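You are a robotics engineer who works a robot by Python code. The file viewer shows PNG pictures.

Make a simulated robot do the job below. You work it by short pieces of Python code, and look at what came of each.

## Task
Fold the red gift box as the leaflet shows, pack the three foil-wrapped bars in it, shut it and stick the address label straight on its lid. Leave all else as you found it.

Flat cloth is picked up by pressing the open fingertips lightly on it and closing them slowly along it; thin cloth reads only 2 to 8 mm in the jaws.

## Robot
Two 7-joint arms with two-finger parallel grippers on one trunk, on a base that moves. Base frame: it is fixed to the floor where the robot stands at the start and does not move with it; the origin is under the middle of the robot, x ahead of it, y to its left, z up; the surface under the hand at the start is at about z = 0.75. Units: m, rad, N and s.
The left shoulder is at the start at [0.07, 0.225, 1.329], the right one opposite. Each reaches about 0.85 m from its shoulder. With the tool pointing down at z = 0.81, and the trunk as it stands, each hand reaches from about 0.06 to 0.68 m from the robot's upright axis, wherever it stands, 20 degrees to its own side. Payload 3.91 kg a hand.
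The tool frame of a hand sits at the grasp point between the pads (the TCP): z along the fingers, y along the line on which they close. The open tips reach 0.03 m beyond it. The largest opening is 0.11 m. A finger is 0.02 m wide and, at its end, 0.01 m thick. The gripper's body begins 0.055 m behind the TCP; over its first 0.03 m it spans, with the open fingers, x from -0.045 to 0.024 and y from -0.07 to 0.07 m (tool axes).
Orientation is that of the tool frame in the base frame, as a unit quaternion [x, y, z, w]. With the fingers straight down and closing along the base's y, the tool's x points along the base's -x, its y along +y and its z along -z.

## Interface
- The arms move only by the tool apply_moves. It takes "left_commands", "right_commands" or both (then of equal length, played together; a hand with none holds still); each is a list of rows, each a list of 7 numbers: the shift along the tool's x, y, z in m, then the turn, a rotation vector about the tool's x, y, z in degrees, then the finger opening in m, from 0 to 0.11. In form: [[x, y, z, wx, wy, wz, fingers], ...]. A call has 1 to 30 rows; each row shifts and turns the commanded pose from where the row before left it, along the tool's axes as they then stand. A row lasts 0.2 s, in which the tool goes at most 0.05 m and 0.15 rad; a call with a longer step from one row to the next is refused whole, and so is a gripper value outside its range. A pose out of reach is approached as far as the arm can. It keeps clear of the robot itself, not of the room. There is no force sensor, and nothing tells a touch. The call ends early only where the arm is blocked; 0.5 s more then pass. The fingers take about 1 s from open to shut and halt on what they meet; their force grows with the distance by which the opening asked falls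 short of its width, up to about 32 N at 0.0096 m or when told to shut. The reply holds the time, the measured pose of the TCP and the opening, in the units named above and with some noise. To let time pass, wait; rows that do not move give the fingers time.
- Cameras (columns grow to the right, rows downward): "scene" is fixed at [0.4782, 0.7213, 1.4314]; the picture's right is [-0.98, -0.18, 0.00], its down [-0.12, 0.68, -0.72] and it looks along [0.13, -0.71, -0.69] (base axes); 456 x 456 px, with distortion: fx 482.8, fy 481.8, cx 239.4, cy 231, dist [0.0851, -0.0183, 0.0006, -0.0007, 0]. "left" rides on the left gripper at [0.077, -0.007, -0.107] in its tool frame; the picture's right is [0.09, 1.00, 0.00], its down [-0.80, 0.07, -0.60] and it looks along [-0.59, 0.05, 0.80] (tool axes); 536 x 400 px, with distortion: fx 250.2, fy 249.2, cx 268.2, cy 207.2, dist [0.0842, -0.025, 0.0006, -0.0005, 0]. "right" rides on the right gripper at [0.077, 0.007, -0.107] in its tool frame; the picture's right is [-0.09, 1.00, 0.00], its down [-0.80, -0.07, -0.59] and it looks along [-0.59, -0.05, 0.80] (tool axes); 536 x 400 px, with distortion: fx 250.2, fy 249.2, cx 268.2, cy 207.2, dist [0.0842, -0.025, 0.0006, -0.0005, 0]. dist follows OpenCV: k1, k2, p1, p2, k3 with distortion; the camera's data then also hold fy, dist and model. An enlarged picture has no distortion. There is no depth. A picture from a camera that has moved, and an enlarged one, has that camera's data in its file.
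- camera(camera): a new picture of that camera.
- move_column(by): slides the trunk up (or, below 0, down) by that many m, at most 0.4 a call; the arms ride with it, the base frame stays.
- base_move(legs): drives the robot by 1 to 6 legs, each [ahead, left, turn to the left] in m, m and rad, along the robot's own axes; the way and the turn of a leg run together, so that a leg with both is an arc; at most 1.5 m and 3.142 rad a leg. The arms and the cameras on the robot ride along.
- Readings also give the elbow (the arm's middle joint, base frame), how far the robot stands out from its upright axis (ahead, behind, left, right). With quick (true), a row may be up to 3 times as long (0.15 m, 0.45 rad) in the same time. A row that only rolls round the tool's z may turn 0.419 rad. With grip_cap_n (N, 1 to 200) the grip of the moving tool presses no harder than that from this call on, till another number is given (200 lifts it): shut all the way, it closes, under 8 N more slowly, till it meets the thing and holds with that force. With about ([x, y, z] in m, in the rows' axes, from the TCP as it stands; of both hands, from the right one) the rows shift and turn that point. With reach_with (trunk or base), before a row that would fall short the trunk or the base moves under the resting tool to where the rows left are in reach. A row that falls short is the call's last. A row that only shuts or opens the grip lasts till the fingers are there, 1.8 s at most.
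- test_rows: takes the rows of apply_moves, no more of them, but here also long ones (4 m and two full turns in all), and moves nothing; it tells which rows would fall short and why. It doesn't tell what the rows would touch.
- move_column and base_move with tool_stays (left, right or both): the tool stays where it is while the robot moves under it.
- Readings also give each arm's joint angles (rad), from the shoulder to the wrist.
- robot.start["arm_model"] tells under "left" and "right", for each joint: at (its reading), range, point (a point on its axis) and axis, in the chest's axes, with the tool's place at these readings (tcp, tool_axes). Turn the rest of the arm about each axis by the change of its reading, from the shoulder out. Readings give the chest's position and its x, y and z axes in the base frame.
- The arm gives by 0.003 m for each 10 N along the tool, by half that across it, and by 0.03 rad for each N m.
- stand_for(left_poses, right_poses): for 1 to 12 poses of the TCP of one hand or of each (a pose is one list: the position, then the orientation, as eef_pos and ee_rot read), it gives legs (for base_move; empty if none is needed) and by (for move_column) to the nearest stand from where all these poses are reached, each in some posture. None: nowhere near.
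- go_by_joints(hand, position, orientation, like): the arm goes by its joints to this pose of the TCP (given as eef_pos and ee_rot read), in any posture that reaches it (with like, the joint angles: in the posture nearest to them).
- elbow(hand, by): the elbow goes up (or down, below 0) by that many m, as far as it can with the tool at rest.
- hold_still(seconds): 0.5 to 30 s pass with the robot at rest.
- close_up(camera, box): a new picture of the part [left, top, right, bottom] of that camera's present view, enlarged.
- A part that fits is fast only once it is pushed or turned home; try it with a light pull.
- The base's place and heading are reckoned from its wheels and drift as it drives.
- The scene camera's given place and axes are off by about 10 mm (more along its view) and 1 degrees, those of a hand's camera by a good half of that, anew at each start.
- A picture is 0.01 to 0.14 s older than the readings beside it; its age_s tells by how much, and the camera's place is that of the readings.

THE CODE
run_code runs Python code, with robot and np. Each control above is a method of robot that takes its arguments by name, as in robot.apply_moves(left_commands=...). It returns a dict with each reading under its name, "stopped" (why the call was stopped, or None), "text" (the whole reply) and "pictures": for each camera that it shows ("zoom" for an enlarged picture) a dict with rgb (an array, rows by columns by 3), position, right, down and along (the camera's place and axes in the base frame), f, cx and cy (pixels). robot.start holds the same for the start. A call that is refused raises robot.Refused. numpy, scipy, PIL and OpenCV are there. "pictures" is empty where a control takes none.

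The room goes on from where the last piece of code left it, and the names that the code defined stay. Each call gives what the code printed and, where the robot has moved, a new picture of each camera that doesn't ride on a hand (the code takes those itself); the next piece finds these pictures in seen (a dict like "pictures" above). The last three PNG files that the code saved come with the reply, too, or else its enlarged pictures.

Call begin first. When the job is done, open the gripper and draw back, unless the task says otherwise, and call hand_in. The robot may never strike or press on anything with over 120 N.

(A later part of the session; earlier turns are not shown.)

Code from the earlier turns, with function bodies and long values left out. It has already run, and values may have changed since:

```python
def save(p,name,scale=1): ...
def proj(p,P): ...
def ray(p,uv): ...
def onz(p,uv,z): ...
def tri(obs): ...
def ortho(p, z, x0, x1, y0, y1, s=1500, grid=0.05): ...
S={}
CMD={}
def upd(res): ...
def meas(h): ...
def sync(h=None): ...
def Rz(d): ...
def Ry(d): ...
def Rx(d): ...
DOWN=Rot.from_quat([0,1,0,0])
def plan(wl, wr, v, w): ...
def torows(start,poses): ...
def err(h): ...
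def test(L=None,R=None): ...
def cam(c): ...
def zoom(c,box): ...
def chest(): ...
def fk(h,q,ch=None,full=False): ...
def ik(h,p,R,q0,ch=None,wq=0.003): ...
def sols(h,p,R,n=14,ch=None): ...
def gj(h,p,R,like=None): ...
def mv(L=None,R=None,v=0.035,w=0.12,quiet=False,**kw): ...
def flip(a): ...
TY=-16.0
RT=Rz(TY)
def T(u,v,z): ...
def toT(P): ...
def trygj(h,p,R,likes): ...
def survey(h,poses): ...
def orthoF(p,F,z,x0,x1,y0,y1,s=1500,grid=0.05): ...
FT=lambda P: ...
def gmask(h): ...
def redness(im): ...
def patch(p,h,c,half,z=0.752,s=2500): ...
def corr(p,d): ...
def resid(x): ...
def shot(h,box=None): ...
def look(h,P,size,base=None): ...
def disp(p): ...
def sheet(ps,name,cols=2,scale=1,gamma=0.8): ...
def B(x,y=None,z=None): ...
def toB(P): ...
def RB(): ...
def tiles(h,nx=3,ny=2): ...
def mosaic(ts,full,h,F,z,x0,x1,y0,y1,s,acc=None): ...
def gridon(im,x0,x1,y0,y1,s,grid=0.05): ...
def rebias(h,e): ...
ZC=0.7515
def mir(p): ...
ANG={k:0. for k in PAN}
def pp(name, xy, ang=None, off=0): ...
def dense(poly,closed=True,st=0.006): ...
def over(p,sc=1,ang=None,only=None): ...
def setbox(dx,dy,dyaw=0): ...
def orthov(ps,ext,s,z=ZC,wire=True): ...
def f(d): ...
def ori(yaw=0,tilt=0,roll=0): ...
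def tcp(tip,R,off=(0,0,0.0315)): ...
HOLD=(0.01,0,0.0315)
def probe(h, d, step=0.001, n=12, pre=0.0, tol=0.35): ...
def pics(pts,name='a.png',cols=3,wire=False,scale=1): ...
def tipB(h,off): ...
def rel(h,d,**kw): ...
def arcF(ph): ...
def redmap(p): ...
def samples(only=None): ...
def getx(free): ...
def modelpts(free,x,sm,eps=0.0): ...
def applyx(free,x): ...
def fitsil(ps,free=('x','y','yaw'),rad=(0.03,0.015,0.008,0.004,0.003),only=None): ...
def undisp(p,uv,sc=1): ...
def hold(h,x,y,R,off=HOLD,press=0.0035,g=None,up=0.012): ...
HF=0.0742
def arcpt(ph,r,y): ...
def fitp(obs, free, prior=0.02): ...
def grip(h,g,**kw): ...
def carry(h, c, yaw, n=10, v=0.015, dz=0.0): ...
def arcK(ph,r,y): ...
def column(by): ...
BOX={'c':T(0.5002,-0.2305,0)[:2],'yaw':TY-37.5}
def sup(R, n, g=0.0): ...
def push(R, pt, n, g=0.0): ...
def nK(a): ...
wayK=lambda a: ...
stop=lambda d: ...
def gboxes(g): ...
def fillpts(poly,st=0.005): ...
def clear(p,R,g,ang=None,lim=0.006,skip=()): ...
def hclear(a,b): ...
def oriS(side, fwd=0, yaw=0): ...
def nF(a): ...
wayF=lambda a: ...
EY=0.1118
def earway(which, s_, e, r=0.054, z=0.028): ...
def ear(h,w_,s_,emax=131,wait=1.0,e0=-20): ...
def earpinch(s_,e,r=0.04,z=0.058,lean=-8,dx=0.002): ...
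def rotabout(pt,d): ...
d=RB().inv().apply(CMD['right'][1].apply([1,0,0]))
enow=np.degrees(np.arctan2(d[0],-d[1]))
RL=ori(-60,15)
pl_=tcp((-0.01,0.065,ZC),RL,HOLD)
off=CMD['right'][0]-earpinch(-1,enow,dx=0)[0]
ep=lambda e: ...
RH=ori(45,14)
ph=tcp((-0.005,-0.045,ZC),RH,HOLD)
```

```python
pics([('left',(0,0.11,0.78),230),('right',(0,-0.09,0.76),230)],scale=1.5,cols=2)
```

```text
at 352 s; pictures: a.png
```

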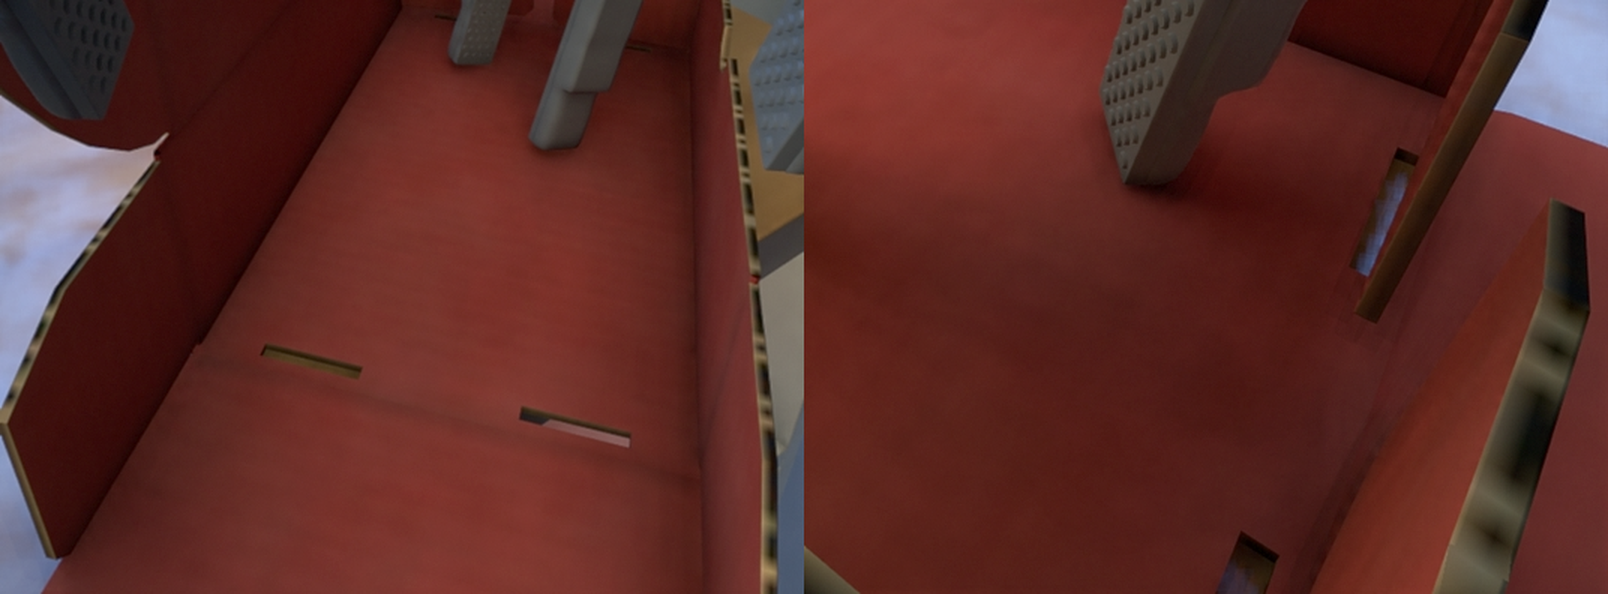

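```python
def ob(i,n,xy,uv,sc=1.5,ox=0,oy=0,P=None):
    p=(P or PP)[i]; return (p,n,xy,undisp(p,[(uv[0]-ox,uv[1]-oy)],sc)[0])
SY=0.1088
O=[ob(0,'base',(0.0544,SY),(263,350)),ob(0,'base',(0.0237,SY),(361,372)),ob(0,'base',(-0.0237,SY),(521,413)),ob(0,'base',(-0.0544,SY),(630,440)),
ob(0,'F',(-0.1444,0.1118),(755,280)),ob(0,'F',(-0.1444,0.011),(727,65)),ob(0,'K',(0.1439,0.1118),(158,152)),ob(0,'eKL',(0.1266,0.1815),(3,420)),
ob(1,'base',(0.0544,-SY),(1406,153),ox=804),ob(1,'base',(0.0237,-SY),(1361,272),ox=804),ob(1,'base',(-0.0237,-SY),(1259,545),ox=804),
ob(1,'eKR',(0.080,-0.1815),(1366,316),ox=804),ob(1,'eKR',(0.1266,-0.1815),(1514,37),ox=804),ob(1,'eFR',(-0.1266,-0.1815),(1563,300),ox=804),ob(1,'eFR',(-0.080,-0.1815),(1568,207),ox=804)]
fitp(O,('x','y','yaw','F','K','eKR','eFR','eKL')); print(toT(np.r_[BOX['c'],0]),BOX['yaw']-TY)
```

```text
fitp {'x': 1.4, 'y': 1.6, 'yaw': 2.0, 'F': 57.7, 'K': 87.0, 'eKR': 92.4, 'eFR': 88.9, 'eKL': 7.5} res [ 20.1  11.9  22.3   9.7  25.1   9.3  25.8   8.2 -77.9 -35.6 -62.2 -23.2  15.   10.6  -1.8  14.9 -16.7   5.1 -14.1   6.7 -10.5  18.   -0.2   2.2   1.6  -6.4
 -40.7  47.6  79.5 -72.8]
[ 0.4774 -0.1623  0.    ] 37.825647809291894
at 352 s; pictures: none, as the robot has not moved
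```

```python
import copy
B0=copy.deepcopy(BOX)
def reset(): 
    BOX.update(copy.deepcopy(B0)); ANG.update(F=90,K=85,eKL=0,eKR=92,eFR=88)
reset(); fitp(O[:8],('x','y','yaw','F','K','eKL')); print(toT(np.r_[BOX['c'],0]),BOX['yaw']-TY)
reset(); fitp(O[8:],('x','y','yaw','F','K','eKR','eFR')); print(toT(np.r_[BOX['c'],0]),BOX['yaw']-TY)
print(PP[0]['position'],meas('left')[0]+meas('left')[1].apply([0.077,-0.007,-0.107]))
sheet([over(p) for p in PP],'a.png',2,1.5)
```

```text
fitp {'x': -9.4, 'y': 2.5, 'yaw': 0.9, 'F': 91.7, 'K': 85.3, 'eKL': 0.9} res [ 0.9  0.1  1.  -1.8  0.5 -1.8 -0.8 -2.6  1.2  3.8 -3.5  5.  -0.1  0.5 -0.   0.1]
[ 0.4684 -0.1661  0.    ] 38.70397845609148
fitp {'x': 9.2, 'y': 0.9, 'yaw': -2.3, 'F': 47.5, 'K': 88.6, 'eKR': 91.6, 'eFR': 87.8} res [-26.   14.  -19.8  20.7  -9.9  46.   -4.7  11.6   0.9  -5.7 -16.3  -2.7  66.1 -50. ]
[ 0.4841 -0.1559  0.    ] 35.562588759278306
[ 0.2674 -0.0415  0.9704] [ 0.2661 -0.0423  0.9727]
at 352 s; pictures: a.png
```

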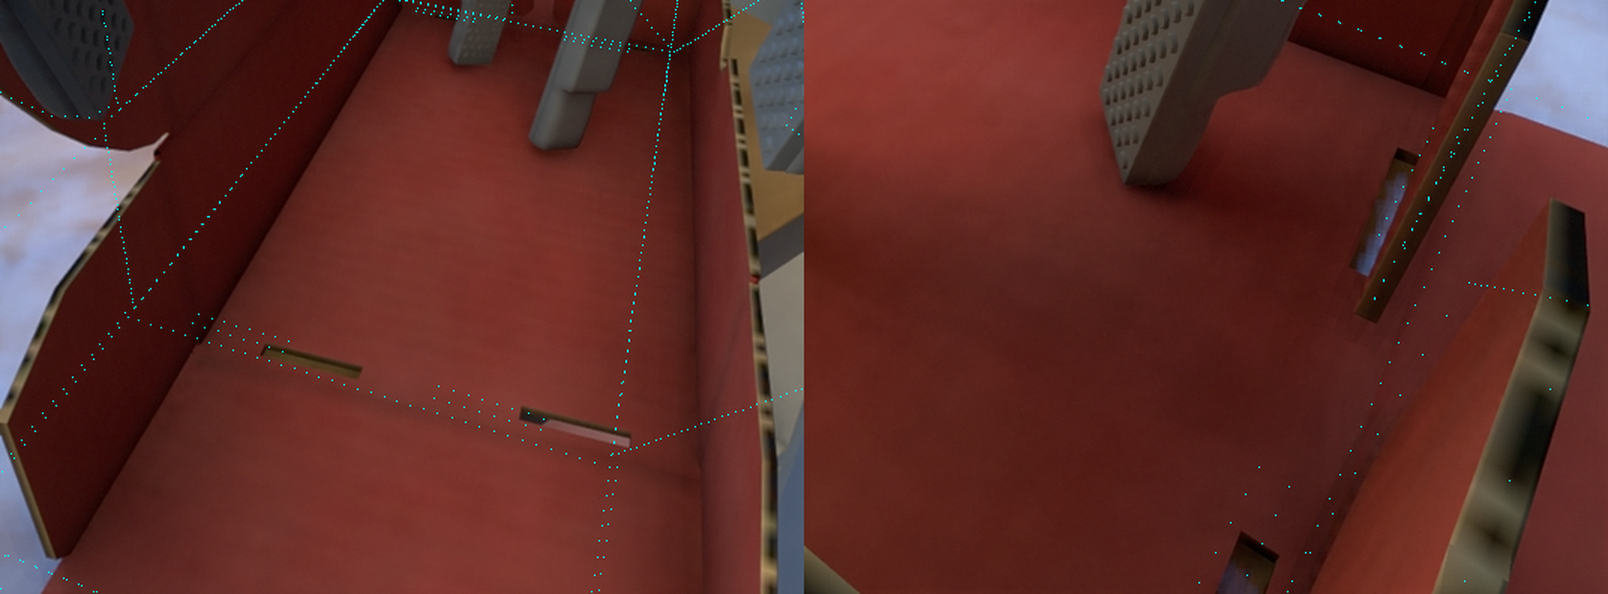

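```python
O[13]=ob(1,'eFR',(-0.1394,-0.1553),(1563,300),ox=804); O[14]=ob(1,'eFR',(-0.1266,-0.1815),(1568,207),ox=804)
reset(); fitp(O,('x','y','yaw','F','K','eKR','eFR','eKL')); print(toT(np.r_[BOX['c'],0]),BOX['yaw']-TY)
print(tipB('right',HOLD))
sheet([over(p) for p in PP],'a.png',2,1.5)
```

```text
fitp {'x': -7.4, 'y': 1.5, 'yaw': 1.9, 'F': 91.5, 'K': 84.9, 'eKR': 91.1, 'eFR': 83.8, 'eKL': 0.3} res [ 0.8  0.3  0.6 -0.6 -0.   1.3 -1.   1.8  0.8  8.5 -0.1  7.9  1.4  0.   0.2 -1.2  0.6  2.3  1.   1.1  0.8  3.7  1.6 -2.  -0.6  0.6  0.2 -4.4  1.5  0.4]
[ 0.4706 -0.1656  0.    ] 39.75528096827415
[-0.0026 -0.0494  0.7506]
at 352 s; pictures: a.png
```

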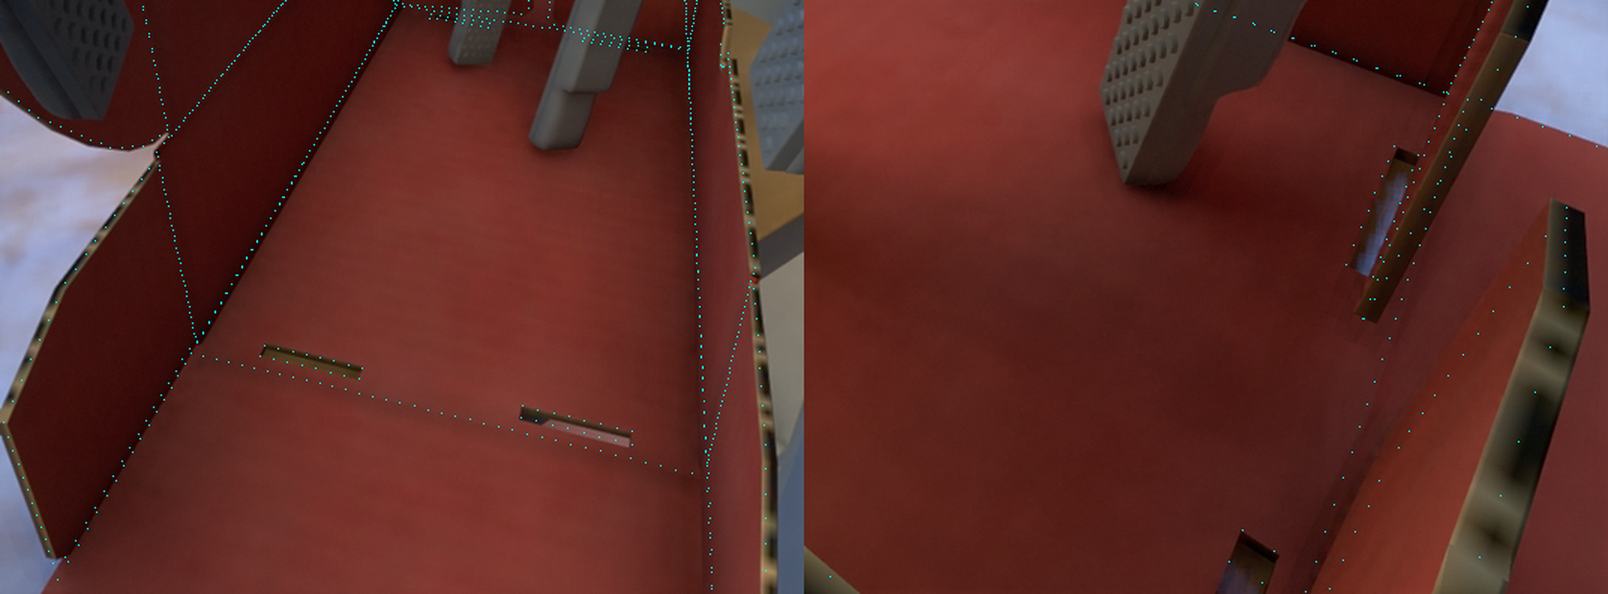

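```python
def earto(h,w_,s_,a,b,**kw):
    return mv(**{('L' if h=='left' else 'R'):[earway(w_,s_,e,**kw) for e in np.linspace(a,b,int(abs(b-a)/7)+2)]},v=0.02)
st=earway(1,1,-20); out=RB().apply([0.012,0.05,0.02])
w0=[(B(-0.0,0.27,0.89),ori(-90,38),0.0),(st[0]+out+RB().apply([0,0.02,0.04]),st[1],0.0),(st[0]+out,st[1],0.0)]
print([toT(w[0]) for w in w0],toT(w0[2][0]+st[1].apply([0.085,0,-0.115])))
test(L=w0+[earway(1,1,e) for e in(-20,30,90,130)])
```

```text
[array([0.298 , 0.0419, 0.89  ]), array([0.4005, 0.1023, 0.8618]), array([0.4133, 0.0869, 0.8218])] [0.3327 0.2031 0.843 ]
left hand would fall short: row 1, 2 (row 1: joint 4, 5 at its end (1 is at the shoulder); short by 0.103 m and 0.262 rad; another posture of the arm reaches the last pose; with reach_with the robot looks for a place from which the rows are in reach)
at 352 s; pictures: scene
```

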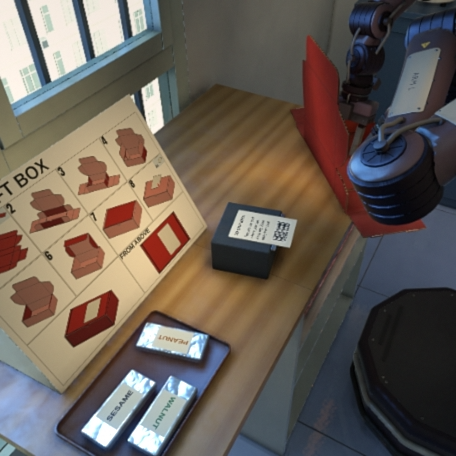

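```python
rel('right',(0,0,0.02),quiet=True,v=0.008)
column(0.10)
RH=ori(45,14)
hold('right',-0.005,-0.04,RH,g=0.06,press=0.004)
out=RB().apply([0.005,0.02,0.01])
w0=[(B(0.02,0.23,0.88),ori(-90,38),0.0),(st[0]+out+RB().apply([-0.01,0.02,0.03]),st[1],0.0),(st[0]+out,st[1],0.0)]
for a,b in zip(w0[:-1],w0[1:]):
    print([clear(a[0]+t*(b[0]-a[0]),b[1],0) for t in(0,.33,.66,1)])
test(L=w0+[earway(1,1,e) for e in(-20,30,90,130)]); print(S['left_joint angles'])
```

```text
['chest position: [0.0361, -0.1234, 1.3217]']
right holds [-0.0053 -0.0391  0.7511] over 3.2
[{}, {}, {}, {}]
[{}, {}, {}, {}]
every row is in reach
[0.6, 0.969, -1.424, 2.314, -0.649, -0.942, 1.494]
at 357 s; pictures: scene
```

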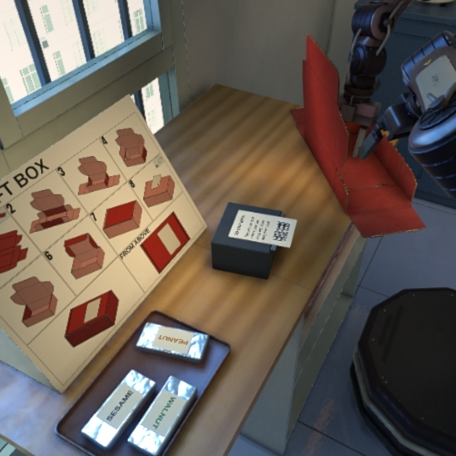

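```python
ok=mv(L=w0,v=0.03) and earto('left',1,1,-20,50)
pics([('left',(0,0,0),None),('right',(0,0,0),None)]); sheet([over(p,ang=dict(ANG,eKL=50)) for p in PP],'a.png',2,1.4)
```

```text
left at [ 0.4265 -0.0622  0.8126] err mm [-0.5 -1.5  0.8] deg [ 0.1 -0.   0. ] grip 0.0001 t 359.8
left at [ 0.3694 -0.1134  0.8032] err mm [-0.9 -1.6 -0. ] deg [ 0.2 -0.1  0.2] grip 0.0001 t 362.8
at 363 s; pictures: scene, a.png
```

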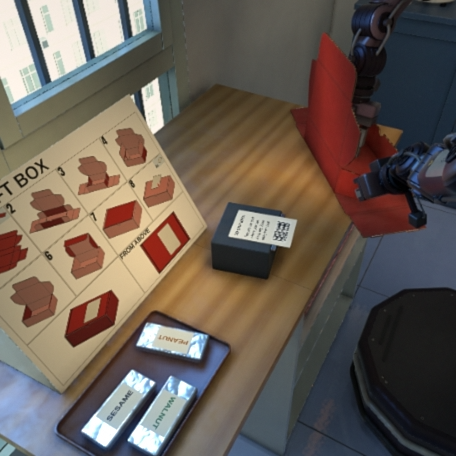

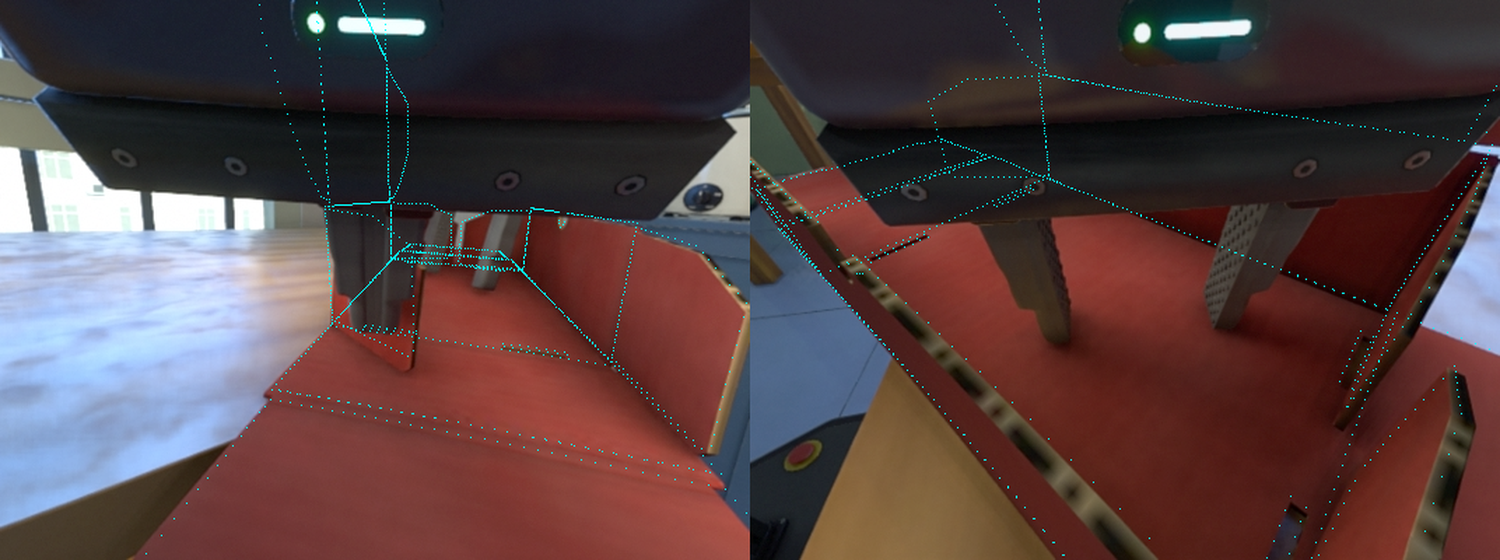

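```python
ok=earto('left',1,1,50,128); upd(robot.hold_still(seconds=0.7))
earto('left',1,1,128,66); ANG['eKL']=88
en=earway(1,1,66); mv(L=(en[0]+RB().apply([0,0.03,0.05]),en[1]),quiet=True)
st=earway(-1,1,-20,z=0.022)
w0=[(st[0]+RB().apply([0.03,0.02,0.085]),st[1]),(st[0]+RB().apply([-0.015,0.02,0.075]),st[1]),(st[0]+RB().apply([-0.01,0.01,0.0]),st[1])]
w1=[(CMD['left'][0],st[1])]+w0
for a,b in zip(w1[:-1],w1[1:]): print([clear(a[0]+t*(b[0]-a[0]),b[1],0) for t in(0,.33,.66,1)])
test(L=w0+[earway(-1,1,e,z=0.022) for e in(-20,30,90,130)])
pics([('left',(0,0,0),None)]); sheet([over(p) for p in PP],'a.png',1,1.4)
```

```text
left at [ 0.3805 -0.1913  0.8064] err mm [ 0.4 -1.   1.1] deg [ 0.2 -0.1  0.2] grip 0.0001 t 365.8
left at [ 0.362  -0.1295  0.8056] err mm [-0.9 -1.3  1.9] deg [-0.1  0.  -0.3] grip 0.0001 t 369.0
[{}, {}, {}, {}]
[{}, {}, {}, {}]
[{}, {}, {}, {}]
every row is in reach
at 370 s; pictures: scene, a.png
```

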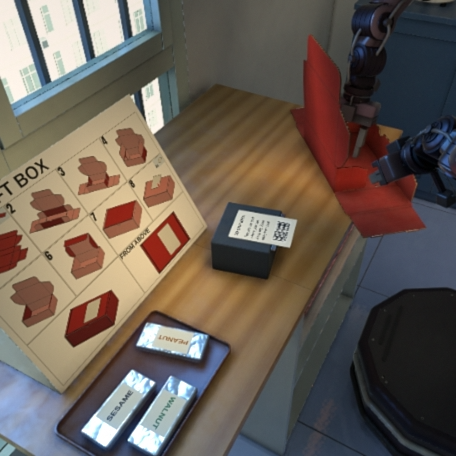

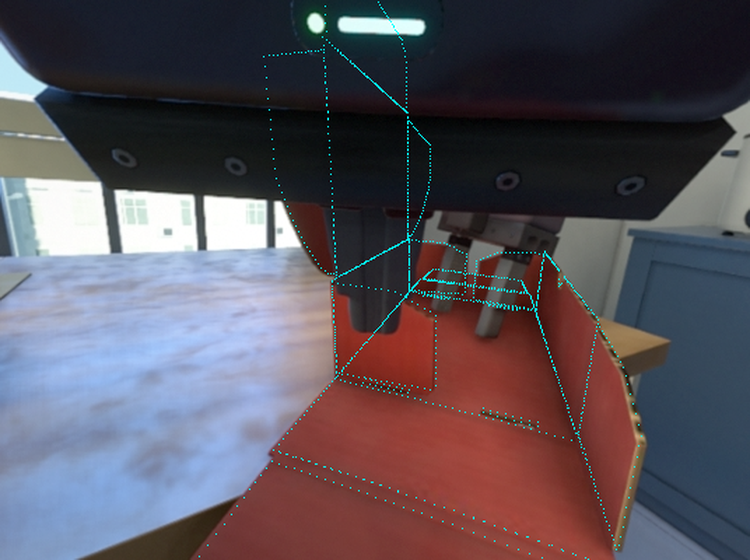

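```python
ok=mv(L=w0,v=0.03) and earto('left',-1,1,-20,32,z=0.022)
pics([('left',(0,0,0),None),('right',(0,0,0),None)]); sheet([over(p,ang=dict(ANG,eFL=32)) for p in PP],'a.png',2,1.4); print(err('right'))
```

```text
left at [ 0.2179 -0.1713  0.7975] err mm [-0.3 -0.9 -0.8] deg [ 0.  -0.2 -0. ] grip 0.0001 t 372.0
left at [ 0.2726 -0.1531  0.7998] err mm [-1.8 -1.8  0.5] deg [-0.   0.2 -0.1] grip 0.0001 t 374.1
(array([-0.7449,  0.4296,  4.2263]), array([ 0.5748, -0.3394, -0.2987]))
at 374 s; pictures: scene, a.png
```

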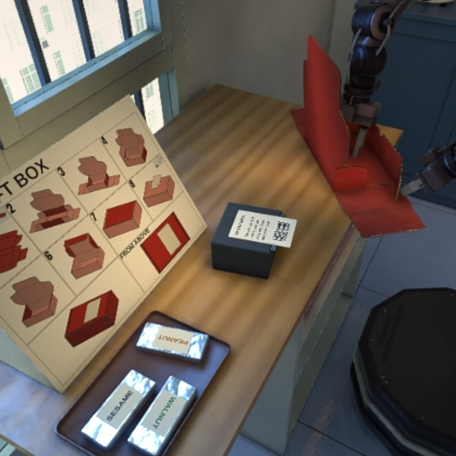

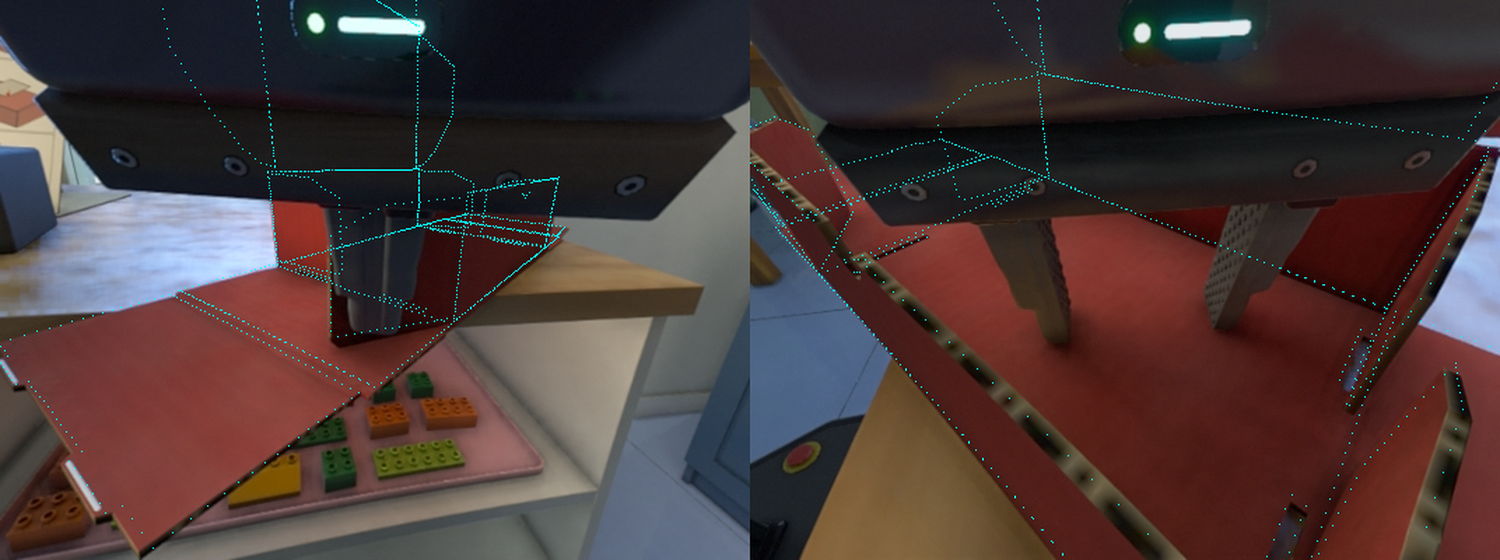

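```python
ok=earto('left',-1,1,32,128,z=0.024); upd(robot.hold_still(seconds=0.7))
earto('left',-1,1,128,66,z=0.024); ANG['eFL']=88
en=earway(-1,1,66); mv(L=[(en[0]+RB().apply([0,0.02,0.06]),en[1]),(B(0.0,0.10,0.87),ori(-80,8),0.11)],quiet=True)
upd(robot.hold_still(seconds=0.5))
pics([('left',(0,0.11,0.78),260),('right',(0,-0.11,0.78),330)]); sheet([over(p) for p in PP],'a.png',2,1.5)
```

```text
left at [ 0.3389 -0.2082  0.8047] err mm [ 0.  -0.2  0.9] deg [ 0.   0.1 -0.1] grip 0.0001 t 377.5
left at [ 0.3074 -0.1612  0.8025] err mm [-1.6 -1.5  0.3] deg [0.1 0.2 0.1] grip 0.0001 t 380.6
at 383 s; pictures: scene, a.png
```

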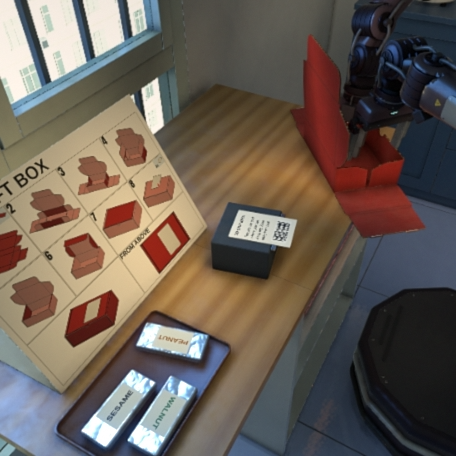

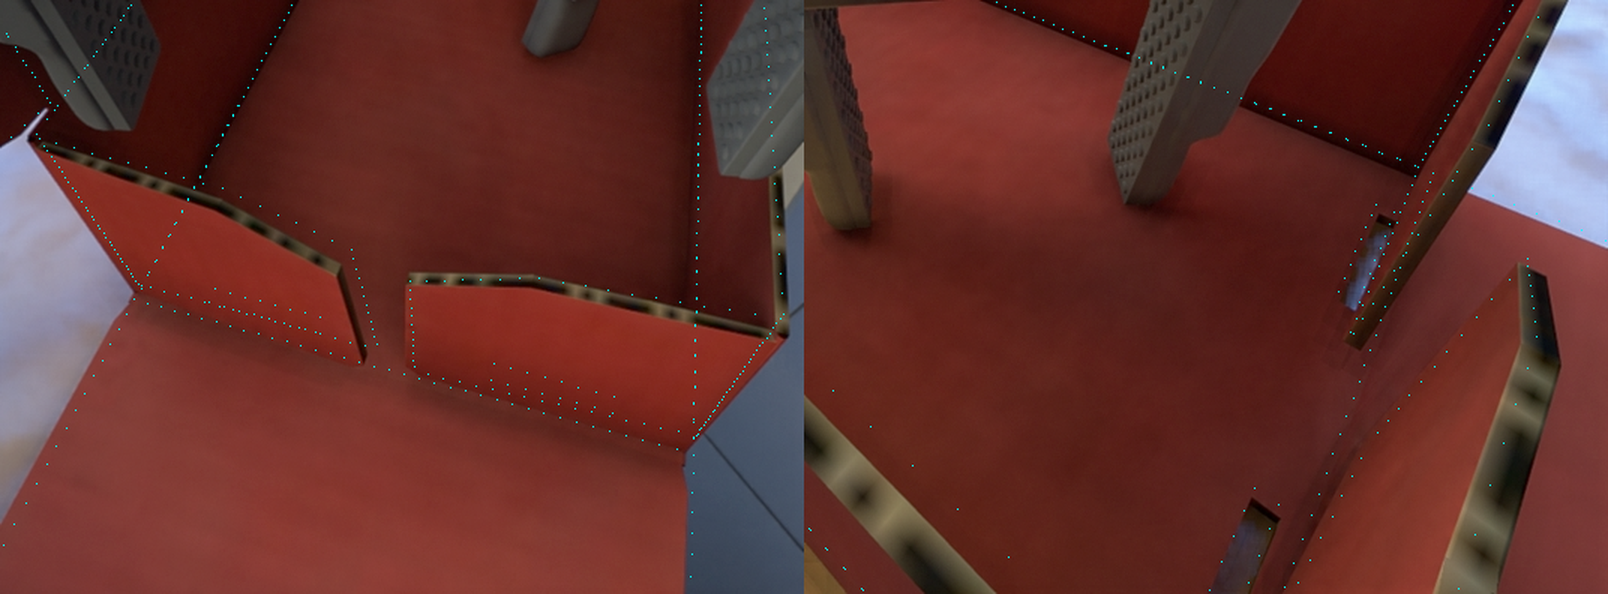

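```python
ANG.update(eKL=86,eFL=89,eKR=90,eFR=83); setbox(0.002,0)
SYH=0.1152
def sideway(s_,a,r,x=-0.01,tilt=55):
    R=ori(-s_*88,tilt); t=np.radians(a)
    return (push(R,(x,s_*(SYH+r*np.cos(t)),ZC+r*np.sin(t)),(0,-s_*np.sin(t),np.cos(t))),R)
def siderad(a): return float(np.interp(a,[-20,10,55,100],[0.12,0.11,0.06,0.058]))
R_=sideway(1,0,0.1)[1]
w0=[(tcp((-0.01,0.24,0.86),ori(-85,35)),ori(-85,35),0.0),(tcp((-0.01,0.29,0.80),R_),R_),(tcp((-0.01,0.285,0.71),R_),R_),sideway(1,-18,0.12)]
w1=[(CMD['left'][0],CMD['left'][1])]+w0
for a,b in zip(w1[:-1],w1[1:]): print([clear(a[0]+t*(b[0]-a[0]),b[1],0) for t in(.33,.66,1)])
for a in (0,30,60,88): print(a,clear(*sideway(1,a,siderad(a)),0,{'oL':a}))
test(L=w0+[sideway(1,a,siderad(a)) for a in(0,30,60,90)])
```

```text
[{}, {}, {}]
[{}, {}, {}]
[{}, {}, {}]
[{}, {}, {'f-|iL': 4.1}]
0 {'f+|iL': -4.3, 'f-|iL': -4.3}
30 {'f+|iL': -4.0, 'f-|iL': -4.2}
60 {'f+|oL': 1.6, 'f-|oL': 1.4, 'f+|sL': 4.0, 'f-|sL': 3.8}
88 {'f+|oL': 2.0, 'f-|oL': 1.7, 'f+|sL': 4.2, 'f-|sL': 3.9}
every row is in reach
at 383 s; pictures: scene
```

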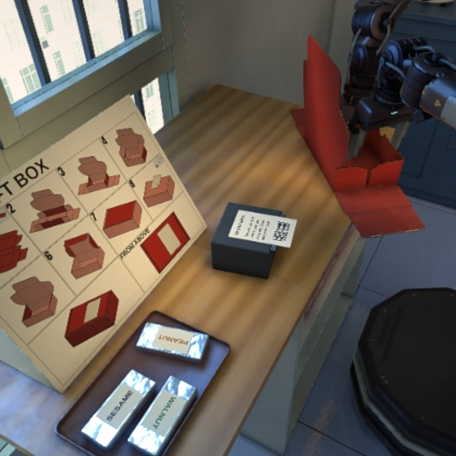

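```python
ok=mv(L=w0,v=0.03) and mv(L=[sideway(1,a,siderad(a)) for a in range(-15,56,5)],v=0.015)
pics([('scene',(0,0.12,0.80),130),('left',(0,0,0),None)]); P1=list(PP)
if ok and np.abs(err('left')[0]).max()<3: mv(L=[sideway(1,a,siderad(a)) for a in range(60,89,4)],v=0.015)
pics([('scene',(0,0.12,0.80),130),('left',(0,0,0),None)])
sheet([over(p,ang=dict(ANG,oL=55)) for p in P1]+[over(p,ang=dict(ANG,oL=88)) for p in PP],'a.png',2,1.3)
```

```text
left at [ 0.2957 -0.0636  0.727 ] err mm [-1.  -2.6  1.3] deg [ 0.  -0.3  0.1] grip 0.0003 t 386.6
left at [ 0.3233 -0.1259  0.8114] err mm [-1.1 -1.9 -1.2] deg [-0.1 -0.1 -0. ] grip 0.0003 t 390.0
left at [ 0.3367 -0.1562  0.8277] err mm [-1.3 -1.3 -0.1] deg [-0.1 -0.1 -0.1] grip 0.0003 t 392.4
at 392 s; pictures: scene, a.png
```

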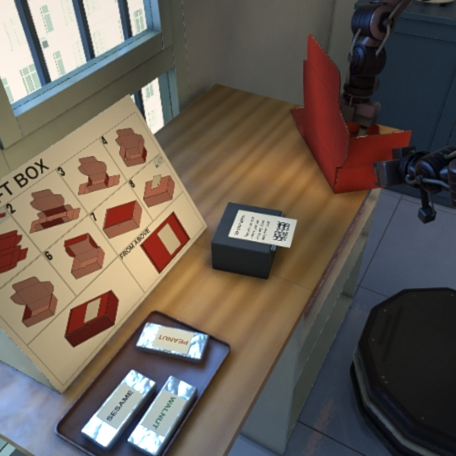

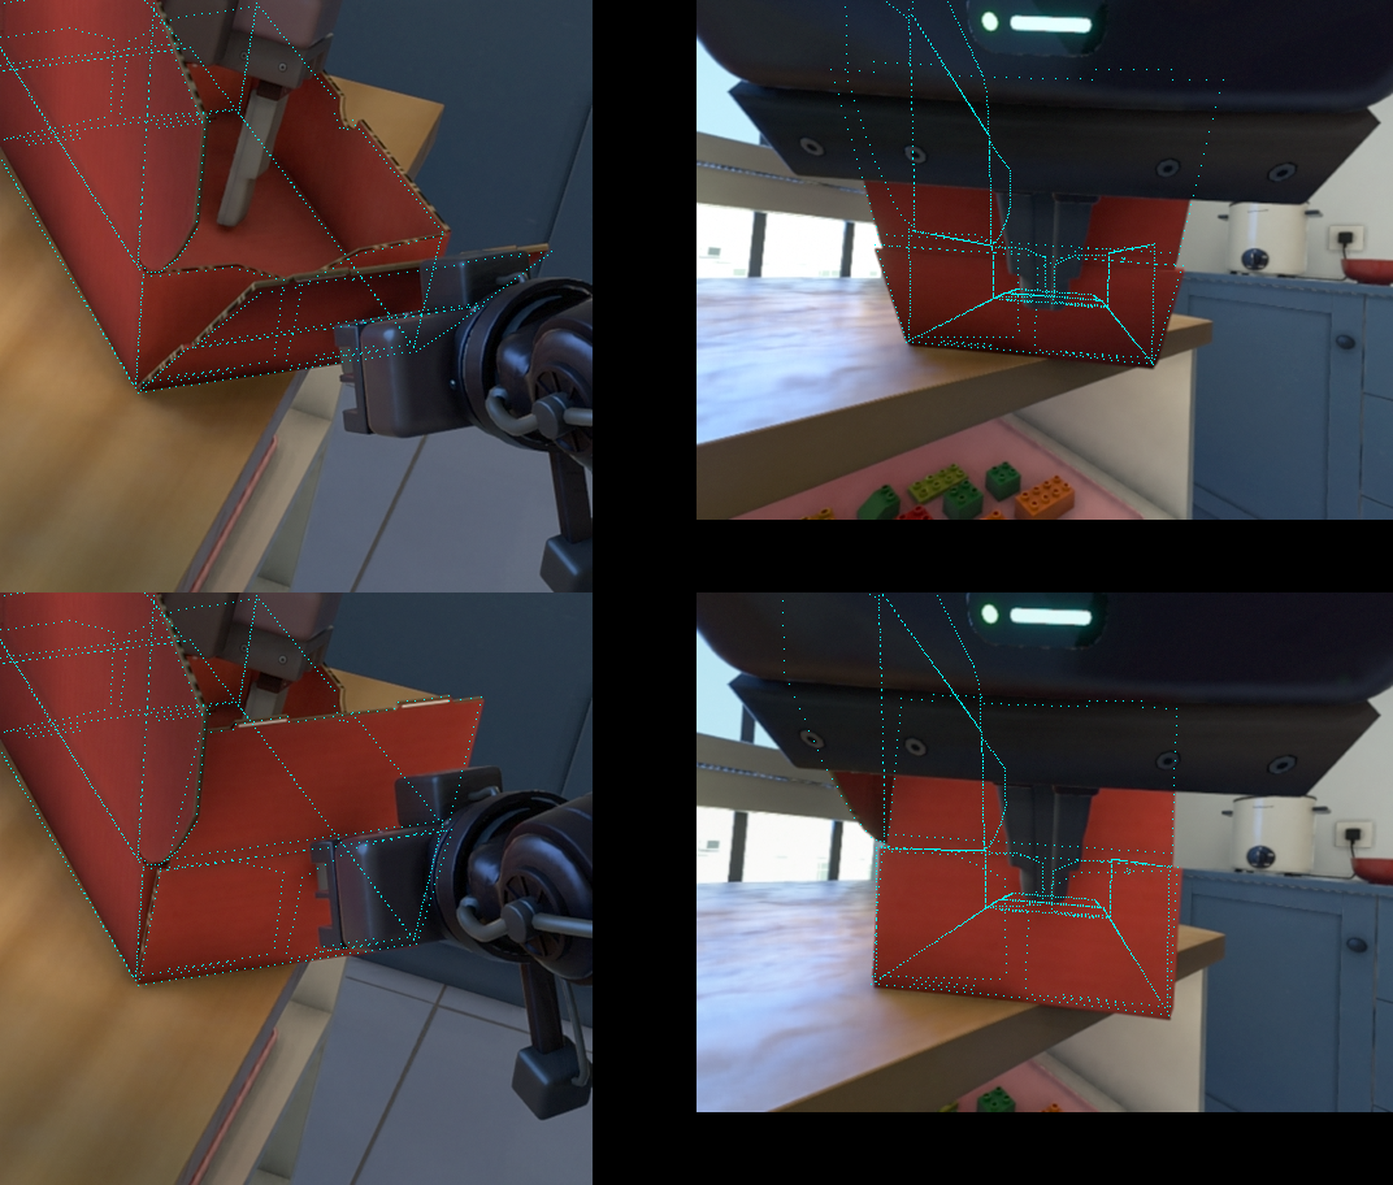

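```python
upd(robot.hold_still(seconds=1))
mv(L=[sideway(1,a,0.058) for a in range(84,35,-8)],v=0.02,quiet=True)
mv(L=[(CMD['left'][0]+RB().apply([0,0.05,-0.005]),None),(CMD['left'][0]+RB().apply([-0.01,0.10,0.0]),None)],quiet=True)
rel('right',(0,0,0.015),quiet=True,v=0.008); rel('right',(-0.01,0,0.10),quiet=True)
ANG['oL']=50
RG=ori(90,0); g=np.array([-HF,-0.03,ZC+0.06]); print(clear(B(g),RG,0.04))
mv(R=[(B(g+[0,0,0.06]),RG,0.04),(B(g),RG)])
pics([('scene',(0,0.05,0.80),200),('left',(0,0,0),None),('right',(0,0,0),None)],wire=True)
```

```text
{}
right at [ 0.3523 -0.3468  0.8122] err mm [-0.5 -1.3  0.7] deg [ 0.  -0.4 -0.3] grip 0.04 t 400.9
at 401 s; pictures: scene, a.png
```

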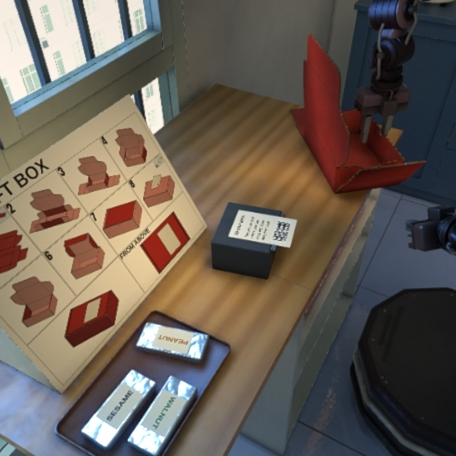

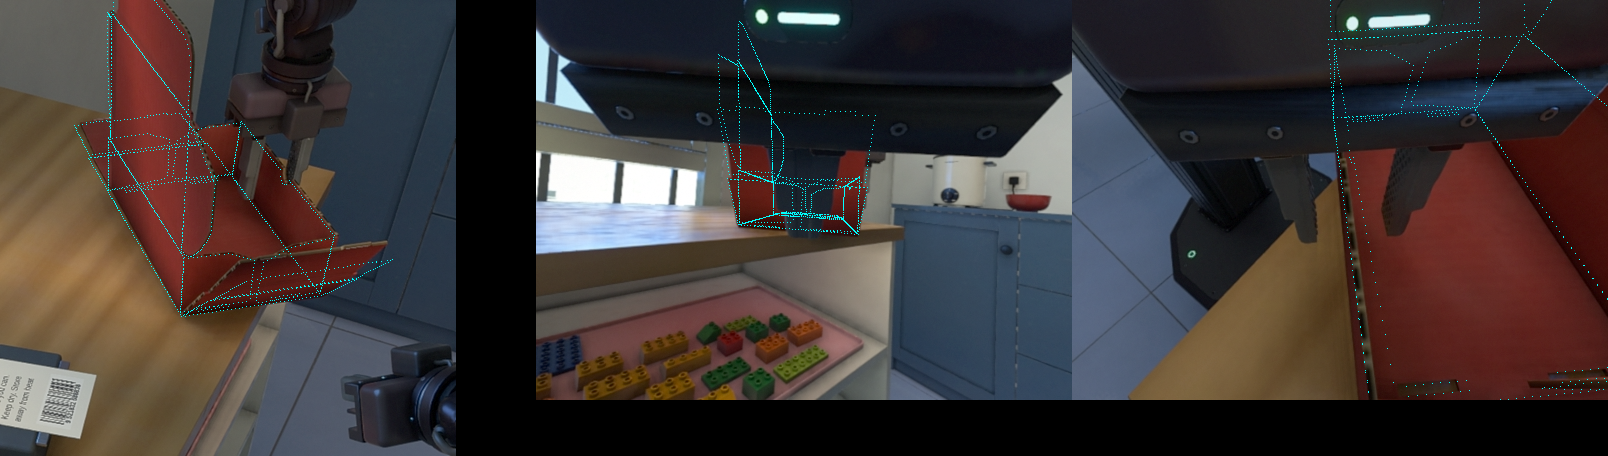

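```python
ANG['oL']=57
mv(L=(CMD['left'][0]+[0,0.03,0.15],RT*Rz(-50)*Ry(-35)*DOWN),quiet=True)
grip('right',0.008,quiet=True); grip('right',0.0,grip_cap_n=15)
carry('right',T(0.50,-0.225,0),TY+12,dz=0.0003)
grip('right',0.04,grip_cap_n=200,quiet=True); rel('right',(0,0,0.07),quiet=True)
mv(R=(B(-0.01,-0.13,0.89),ori(75,12),0.11),quiet=True)
RL=ori(-45,10); pl_=tcp((-0.005,0.04,ZC),RL,HOLD); print(clear(pl_,RL,0.06,lim=0.01),clear(pl_+[0,0,0.1],RL,0.06,lim=0.01))
test(L=[(B(-0.03,0.12,0.95),RL),(pl_+[0,0,0.13],RL),(pl_,RL)])
upd(robot.hold_still(seconds=0.5))
pics([('right',(0,-0.11,0.78),260),('scene',(0,0.05,0.80),200)]); sheet([over(p) for p in PP],'a.png',2,1.5)
```

```text
right at [ 0.3525 -0.3458  0.8129] err mm [-0.3 -0.3  1.4] deg [ 0.3 -0.2 -0.3] grip 0.0027 t 405.1
right at [ 0.3414 -0.378   0.8137] err mm [-1.1  0.9  2.2] deg [ 0.1 -0.2  0.2] grip 0.0028 t 407.5
{'f+|base': 0.1, 'f-|base': 0.1, 'f+|table': 1.5, 'f-|table': 1.5} {}
left hand would fall short: row 1, 2 (row 1: joint 4, 5 at its end (1 is at the shoulder); short by 0.266 m and 0.524 rad; another posture of the arm reaches the last pose; with reach_with the robot looks for a place from which the rows are in reach)
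at 411 s; pictures: scene, a.png
```

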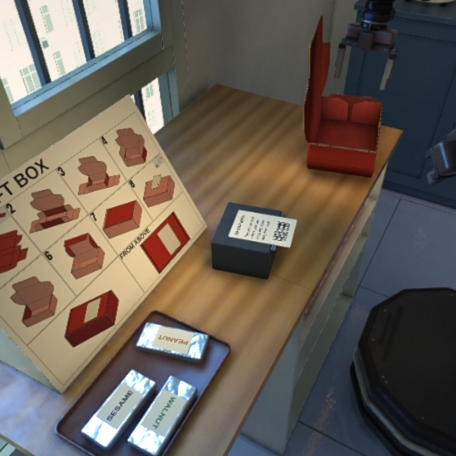

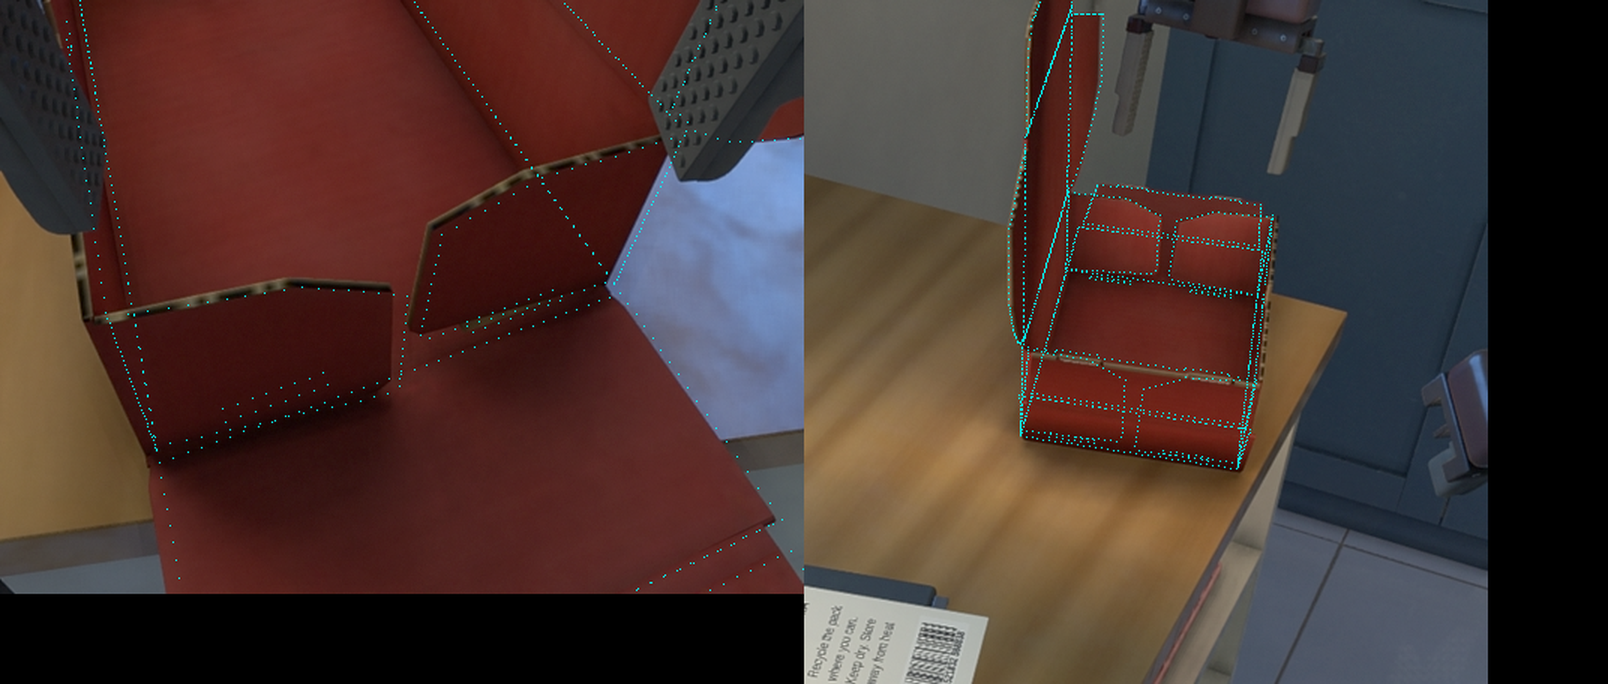

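```python
O=[ob(0,'base',(-HF,-SYH),(150,462)),ob(0,'base',(HF,-SYH),(608,288)),ob(0,'oR',(HF,-0.186),(775,520)),ob(0,'F',(-0.1444,-0.1118),(88,320)),ob(0,'eFR',(-0.1394,-0.1553),(286,283)),ob(0,'eFR',(-0.1266,-0.1815),(391,290)),ob(0,'eKR',(0.1394,-0.1553),(528,172)),ob(0,'eKR',(0.1266,-0.1815),(430,226))]
fitp(O,('x','y','yaw','F','K','eKR','eFR')); print(toT(np.r_[BOX['c'],0]),BOX['yaw']-TY)
print(toT(meas('left')[0]),S['left_joint angles'])
RL=ori(-50,10); pl_=tcp((-0.005,0.04,ZC),RL,HOLD)
wl=[(T(0.40,0.02,0.95),RT*Rz(-50)*Ry(-30)*DOWN),(B(-0.03,0.10,0.95),ori(-55,15)),(pl_+[0,0,0.13],RL,0.06)]
test(L=wl+[(pl_,RL)])
```

```text
fitp {'x': -3.1, 'y': 0.7, 'yaw': 0.4, 'F': 90.3, 'K': 84.7, 'eKR': 92.1, 'eFR': 84.1} res [ 0.  -2.  -2.5 -2.2  1.8  1.8  0.3  1.7  0.6 -0.8 -0.8  0.7 -0.8 -0.2  0.8  0.1]
[ 0.4968 -0.225   0.    ] 12.413425534367969
[0.2603 0.0758 0.944 ] [-0.965, -0.176, 0.618, 2.517, -1.461, -0.557, 0.122]
every row is in reach
at 411 s; pictures: scene
```

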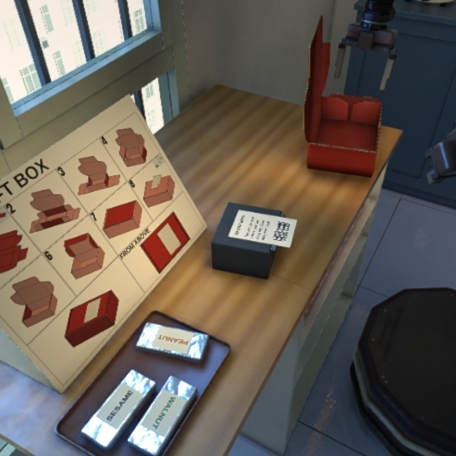

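```python
R_=sideway(-1,0,0.1)[1]
mv(R=(tcp((-0.01,-0.24,0.87),ori(85,35)),ori(85,35),0.0),quiet=True)
ok=mv(L=wl); 
hold('left',-0.005,0.04,RL,g=0.06,press=0.005)
w0=[(tcp((-0.01,-0.29,0.80),R_),R_),(tcp((-0.01,-0.285,0.71),R_),R_),sideway(-1,-18,0.12)]
print([clear(*sideway(-1,a,siderad(a)),0,{'oR':max(a,0)}) for a in(-18,0,10,20)])
res=test(R=w0+[sideway(-1,a,siderad(a)) for a in(0,30,60,90)])
```

```text
left at [ 0.4147 -0.3204  0.9151] err mm [-1.  -3.9  0.8] deg [-0.   0.1 -0.1] grip 0.0601 t 416.5
left holds [-0.0075  0.0391  0.7508] over 3.9
[{'f+|iR': 3.6, 'f-|iR': 5.6}, {'f+|iR': -4.4, 'f-|iR': -4.3}, {'f+|iR': -5.3, 'f-|iR': -5.3}, {'f+|iR': -6.8, 'f-|iR': -6.9}]
right hand would fall short: row 1, 2, 3, 4, 5 (row 1: the arm is stretched; short by 0.022 m and 0.087 rad; another posture of the arm reaches the last pose; with reach_with the robot looks for a place from which the rows are in reach)
at 420 s; pictures: scene
```

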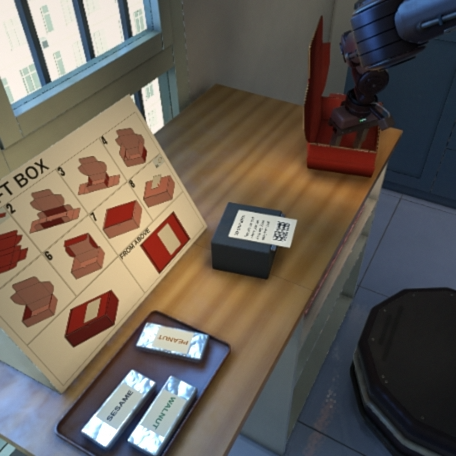

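```python
rel('left',(0,0,0.02),quiet=True,v=0.008)
column(-0.09)
hold('left',-0.005,0.04,RL,g=0.06,press=0.005)
def sideway(s_,a,r,x=-0.01,tilt=55,yaw=76):
    R=ori(-s_*yaw,tilt); t=np.radians(a)
    return (push(R,(x,s_*(SYH+r*np.cos(t)),ZC+r*np.sin(t)),(0,-s_*np.sin(t),np.cos(t))),R)
R_=sideway(-1,0,0.1)[1]
w0=[(tcp((-0.01,-0.285,0.80),R_),R_),(tcp((-0.01,-0.285,0.71),R_),R_),sideway(-1,-18,0.12)]
print([clear(*w,0) for w in w0])
res=test(R=w0+[sideway(-1,a,siderad(a)) for a in(0,30,60,90)])
```

```text
['chest position: [0.0352, -0.1275, 1.2329]']
left holds [-0.0041  0.0407  0.751 ] over 5.4
[{}, {}, {'f+|iR': 2.2, 'f-|iR': 5.9}]
right hand would fall short: row 2 (row 2: the arm is stretched; short by 0.01 m and 0.0 rad; another posture of the arm reaches the last pose; with reach_with the robot looks for a place from which the rows are in reach)
at 425 s; pictures: scene
```

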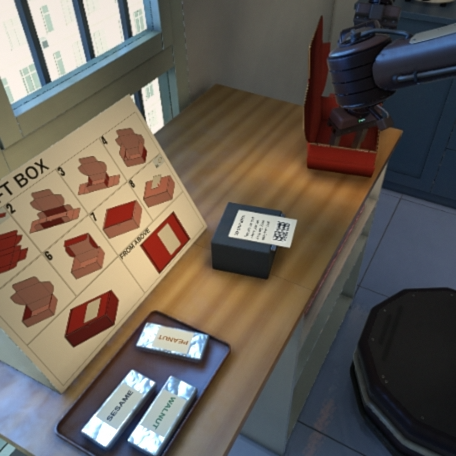

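```python
sw=lambda a,r: sideway(-1,a,r,yaw=68,x=-0.015)
R_=sw(0,0.1)[1]
w0=[(tcp((-0.015,-0.283,0.80),R_),R_),(tcp((-0.015,-0.283,0.718),R_),R_),sw(-17,0.12)]
print([clear(*w,0) for w in w0])
res=test(R=w0+[sw(a,siderad(a)) for a in(0,30,60,90)])
if 'every row' in res['text']:
    ok=mv(R=w0,v=0.03) and mv(R=[sw(a,siderad(a)) for a in range(-15,66,5)],v=0.015)
    if ok and np.abs(err('right')[0]).max()<3.5: mv(R=[sw(a,siderad(a)) for a in range(69,90,4)],v=0.015)
    pics([('scene',(0,-0.11,0.82),110),('right',(0,0,0),None)])
    sheet([over(p,ang=dict(ANG,oR=88)) for p in PP],'a.png',2,1.4)
```

```text
[{}, {}, {'f+|iR': -0.8, 'f-|iR': 2.3}]
every row is in reach
right at [ 0.3736 -0.6016  0.7266] err mm [-1.6  1.   0. ] deg [-0.1 -0.3  0.1] grip 0.0001 t 426.9
right at [ 0.3795 -0.5293  0.8213] err mm [-0.5 -2.5  3. ] deg [0.2 0.1 0.3] grip 0.0001 t 430.6
right at [ 0.3799 -0.5026  0.8291] err mm [-1.7 -1.3  1.2] deg [-0.1  0.1  0.4] grip 0.0001 t 432.3
at 432 s; pictures: scene, a.png
```

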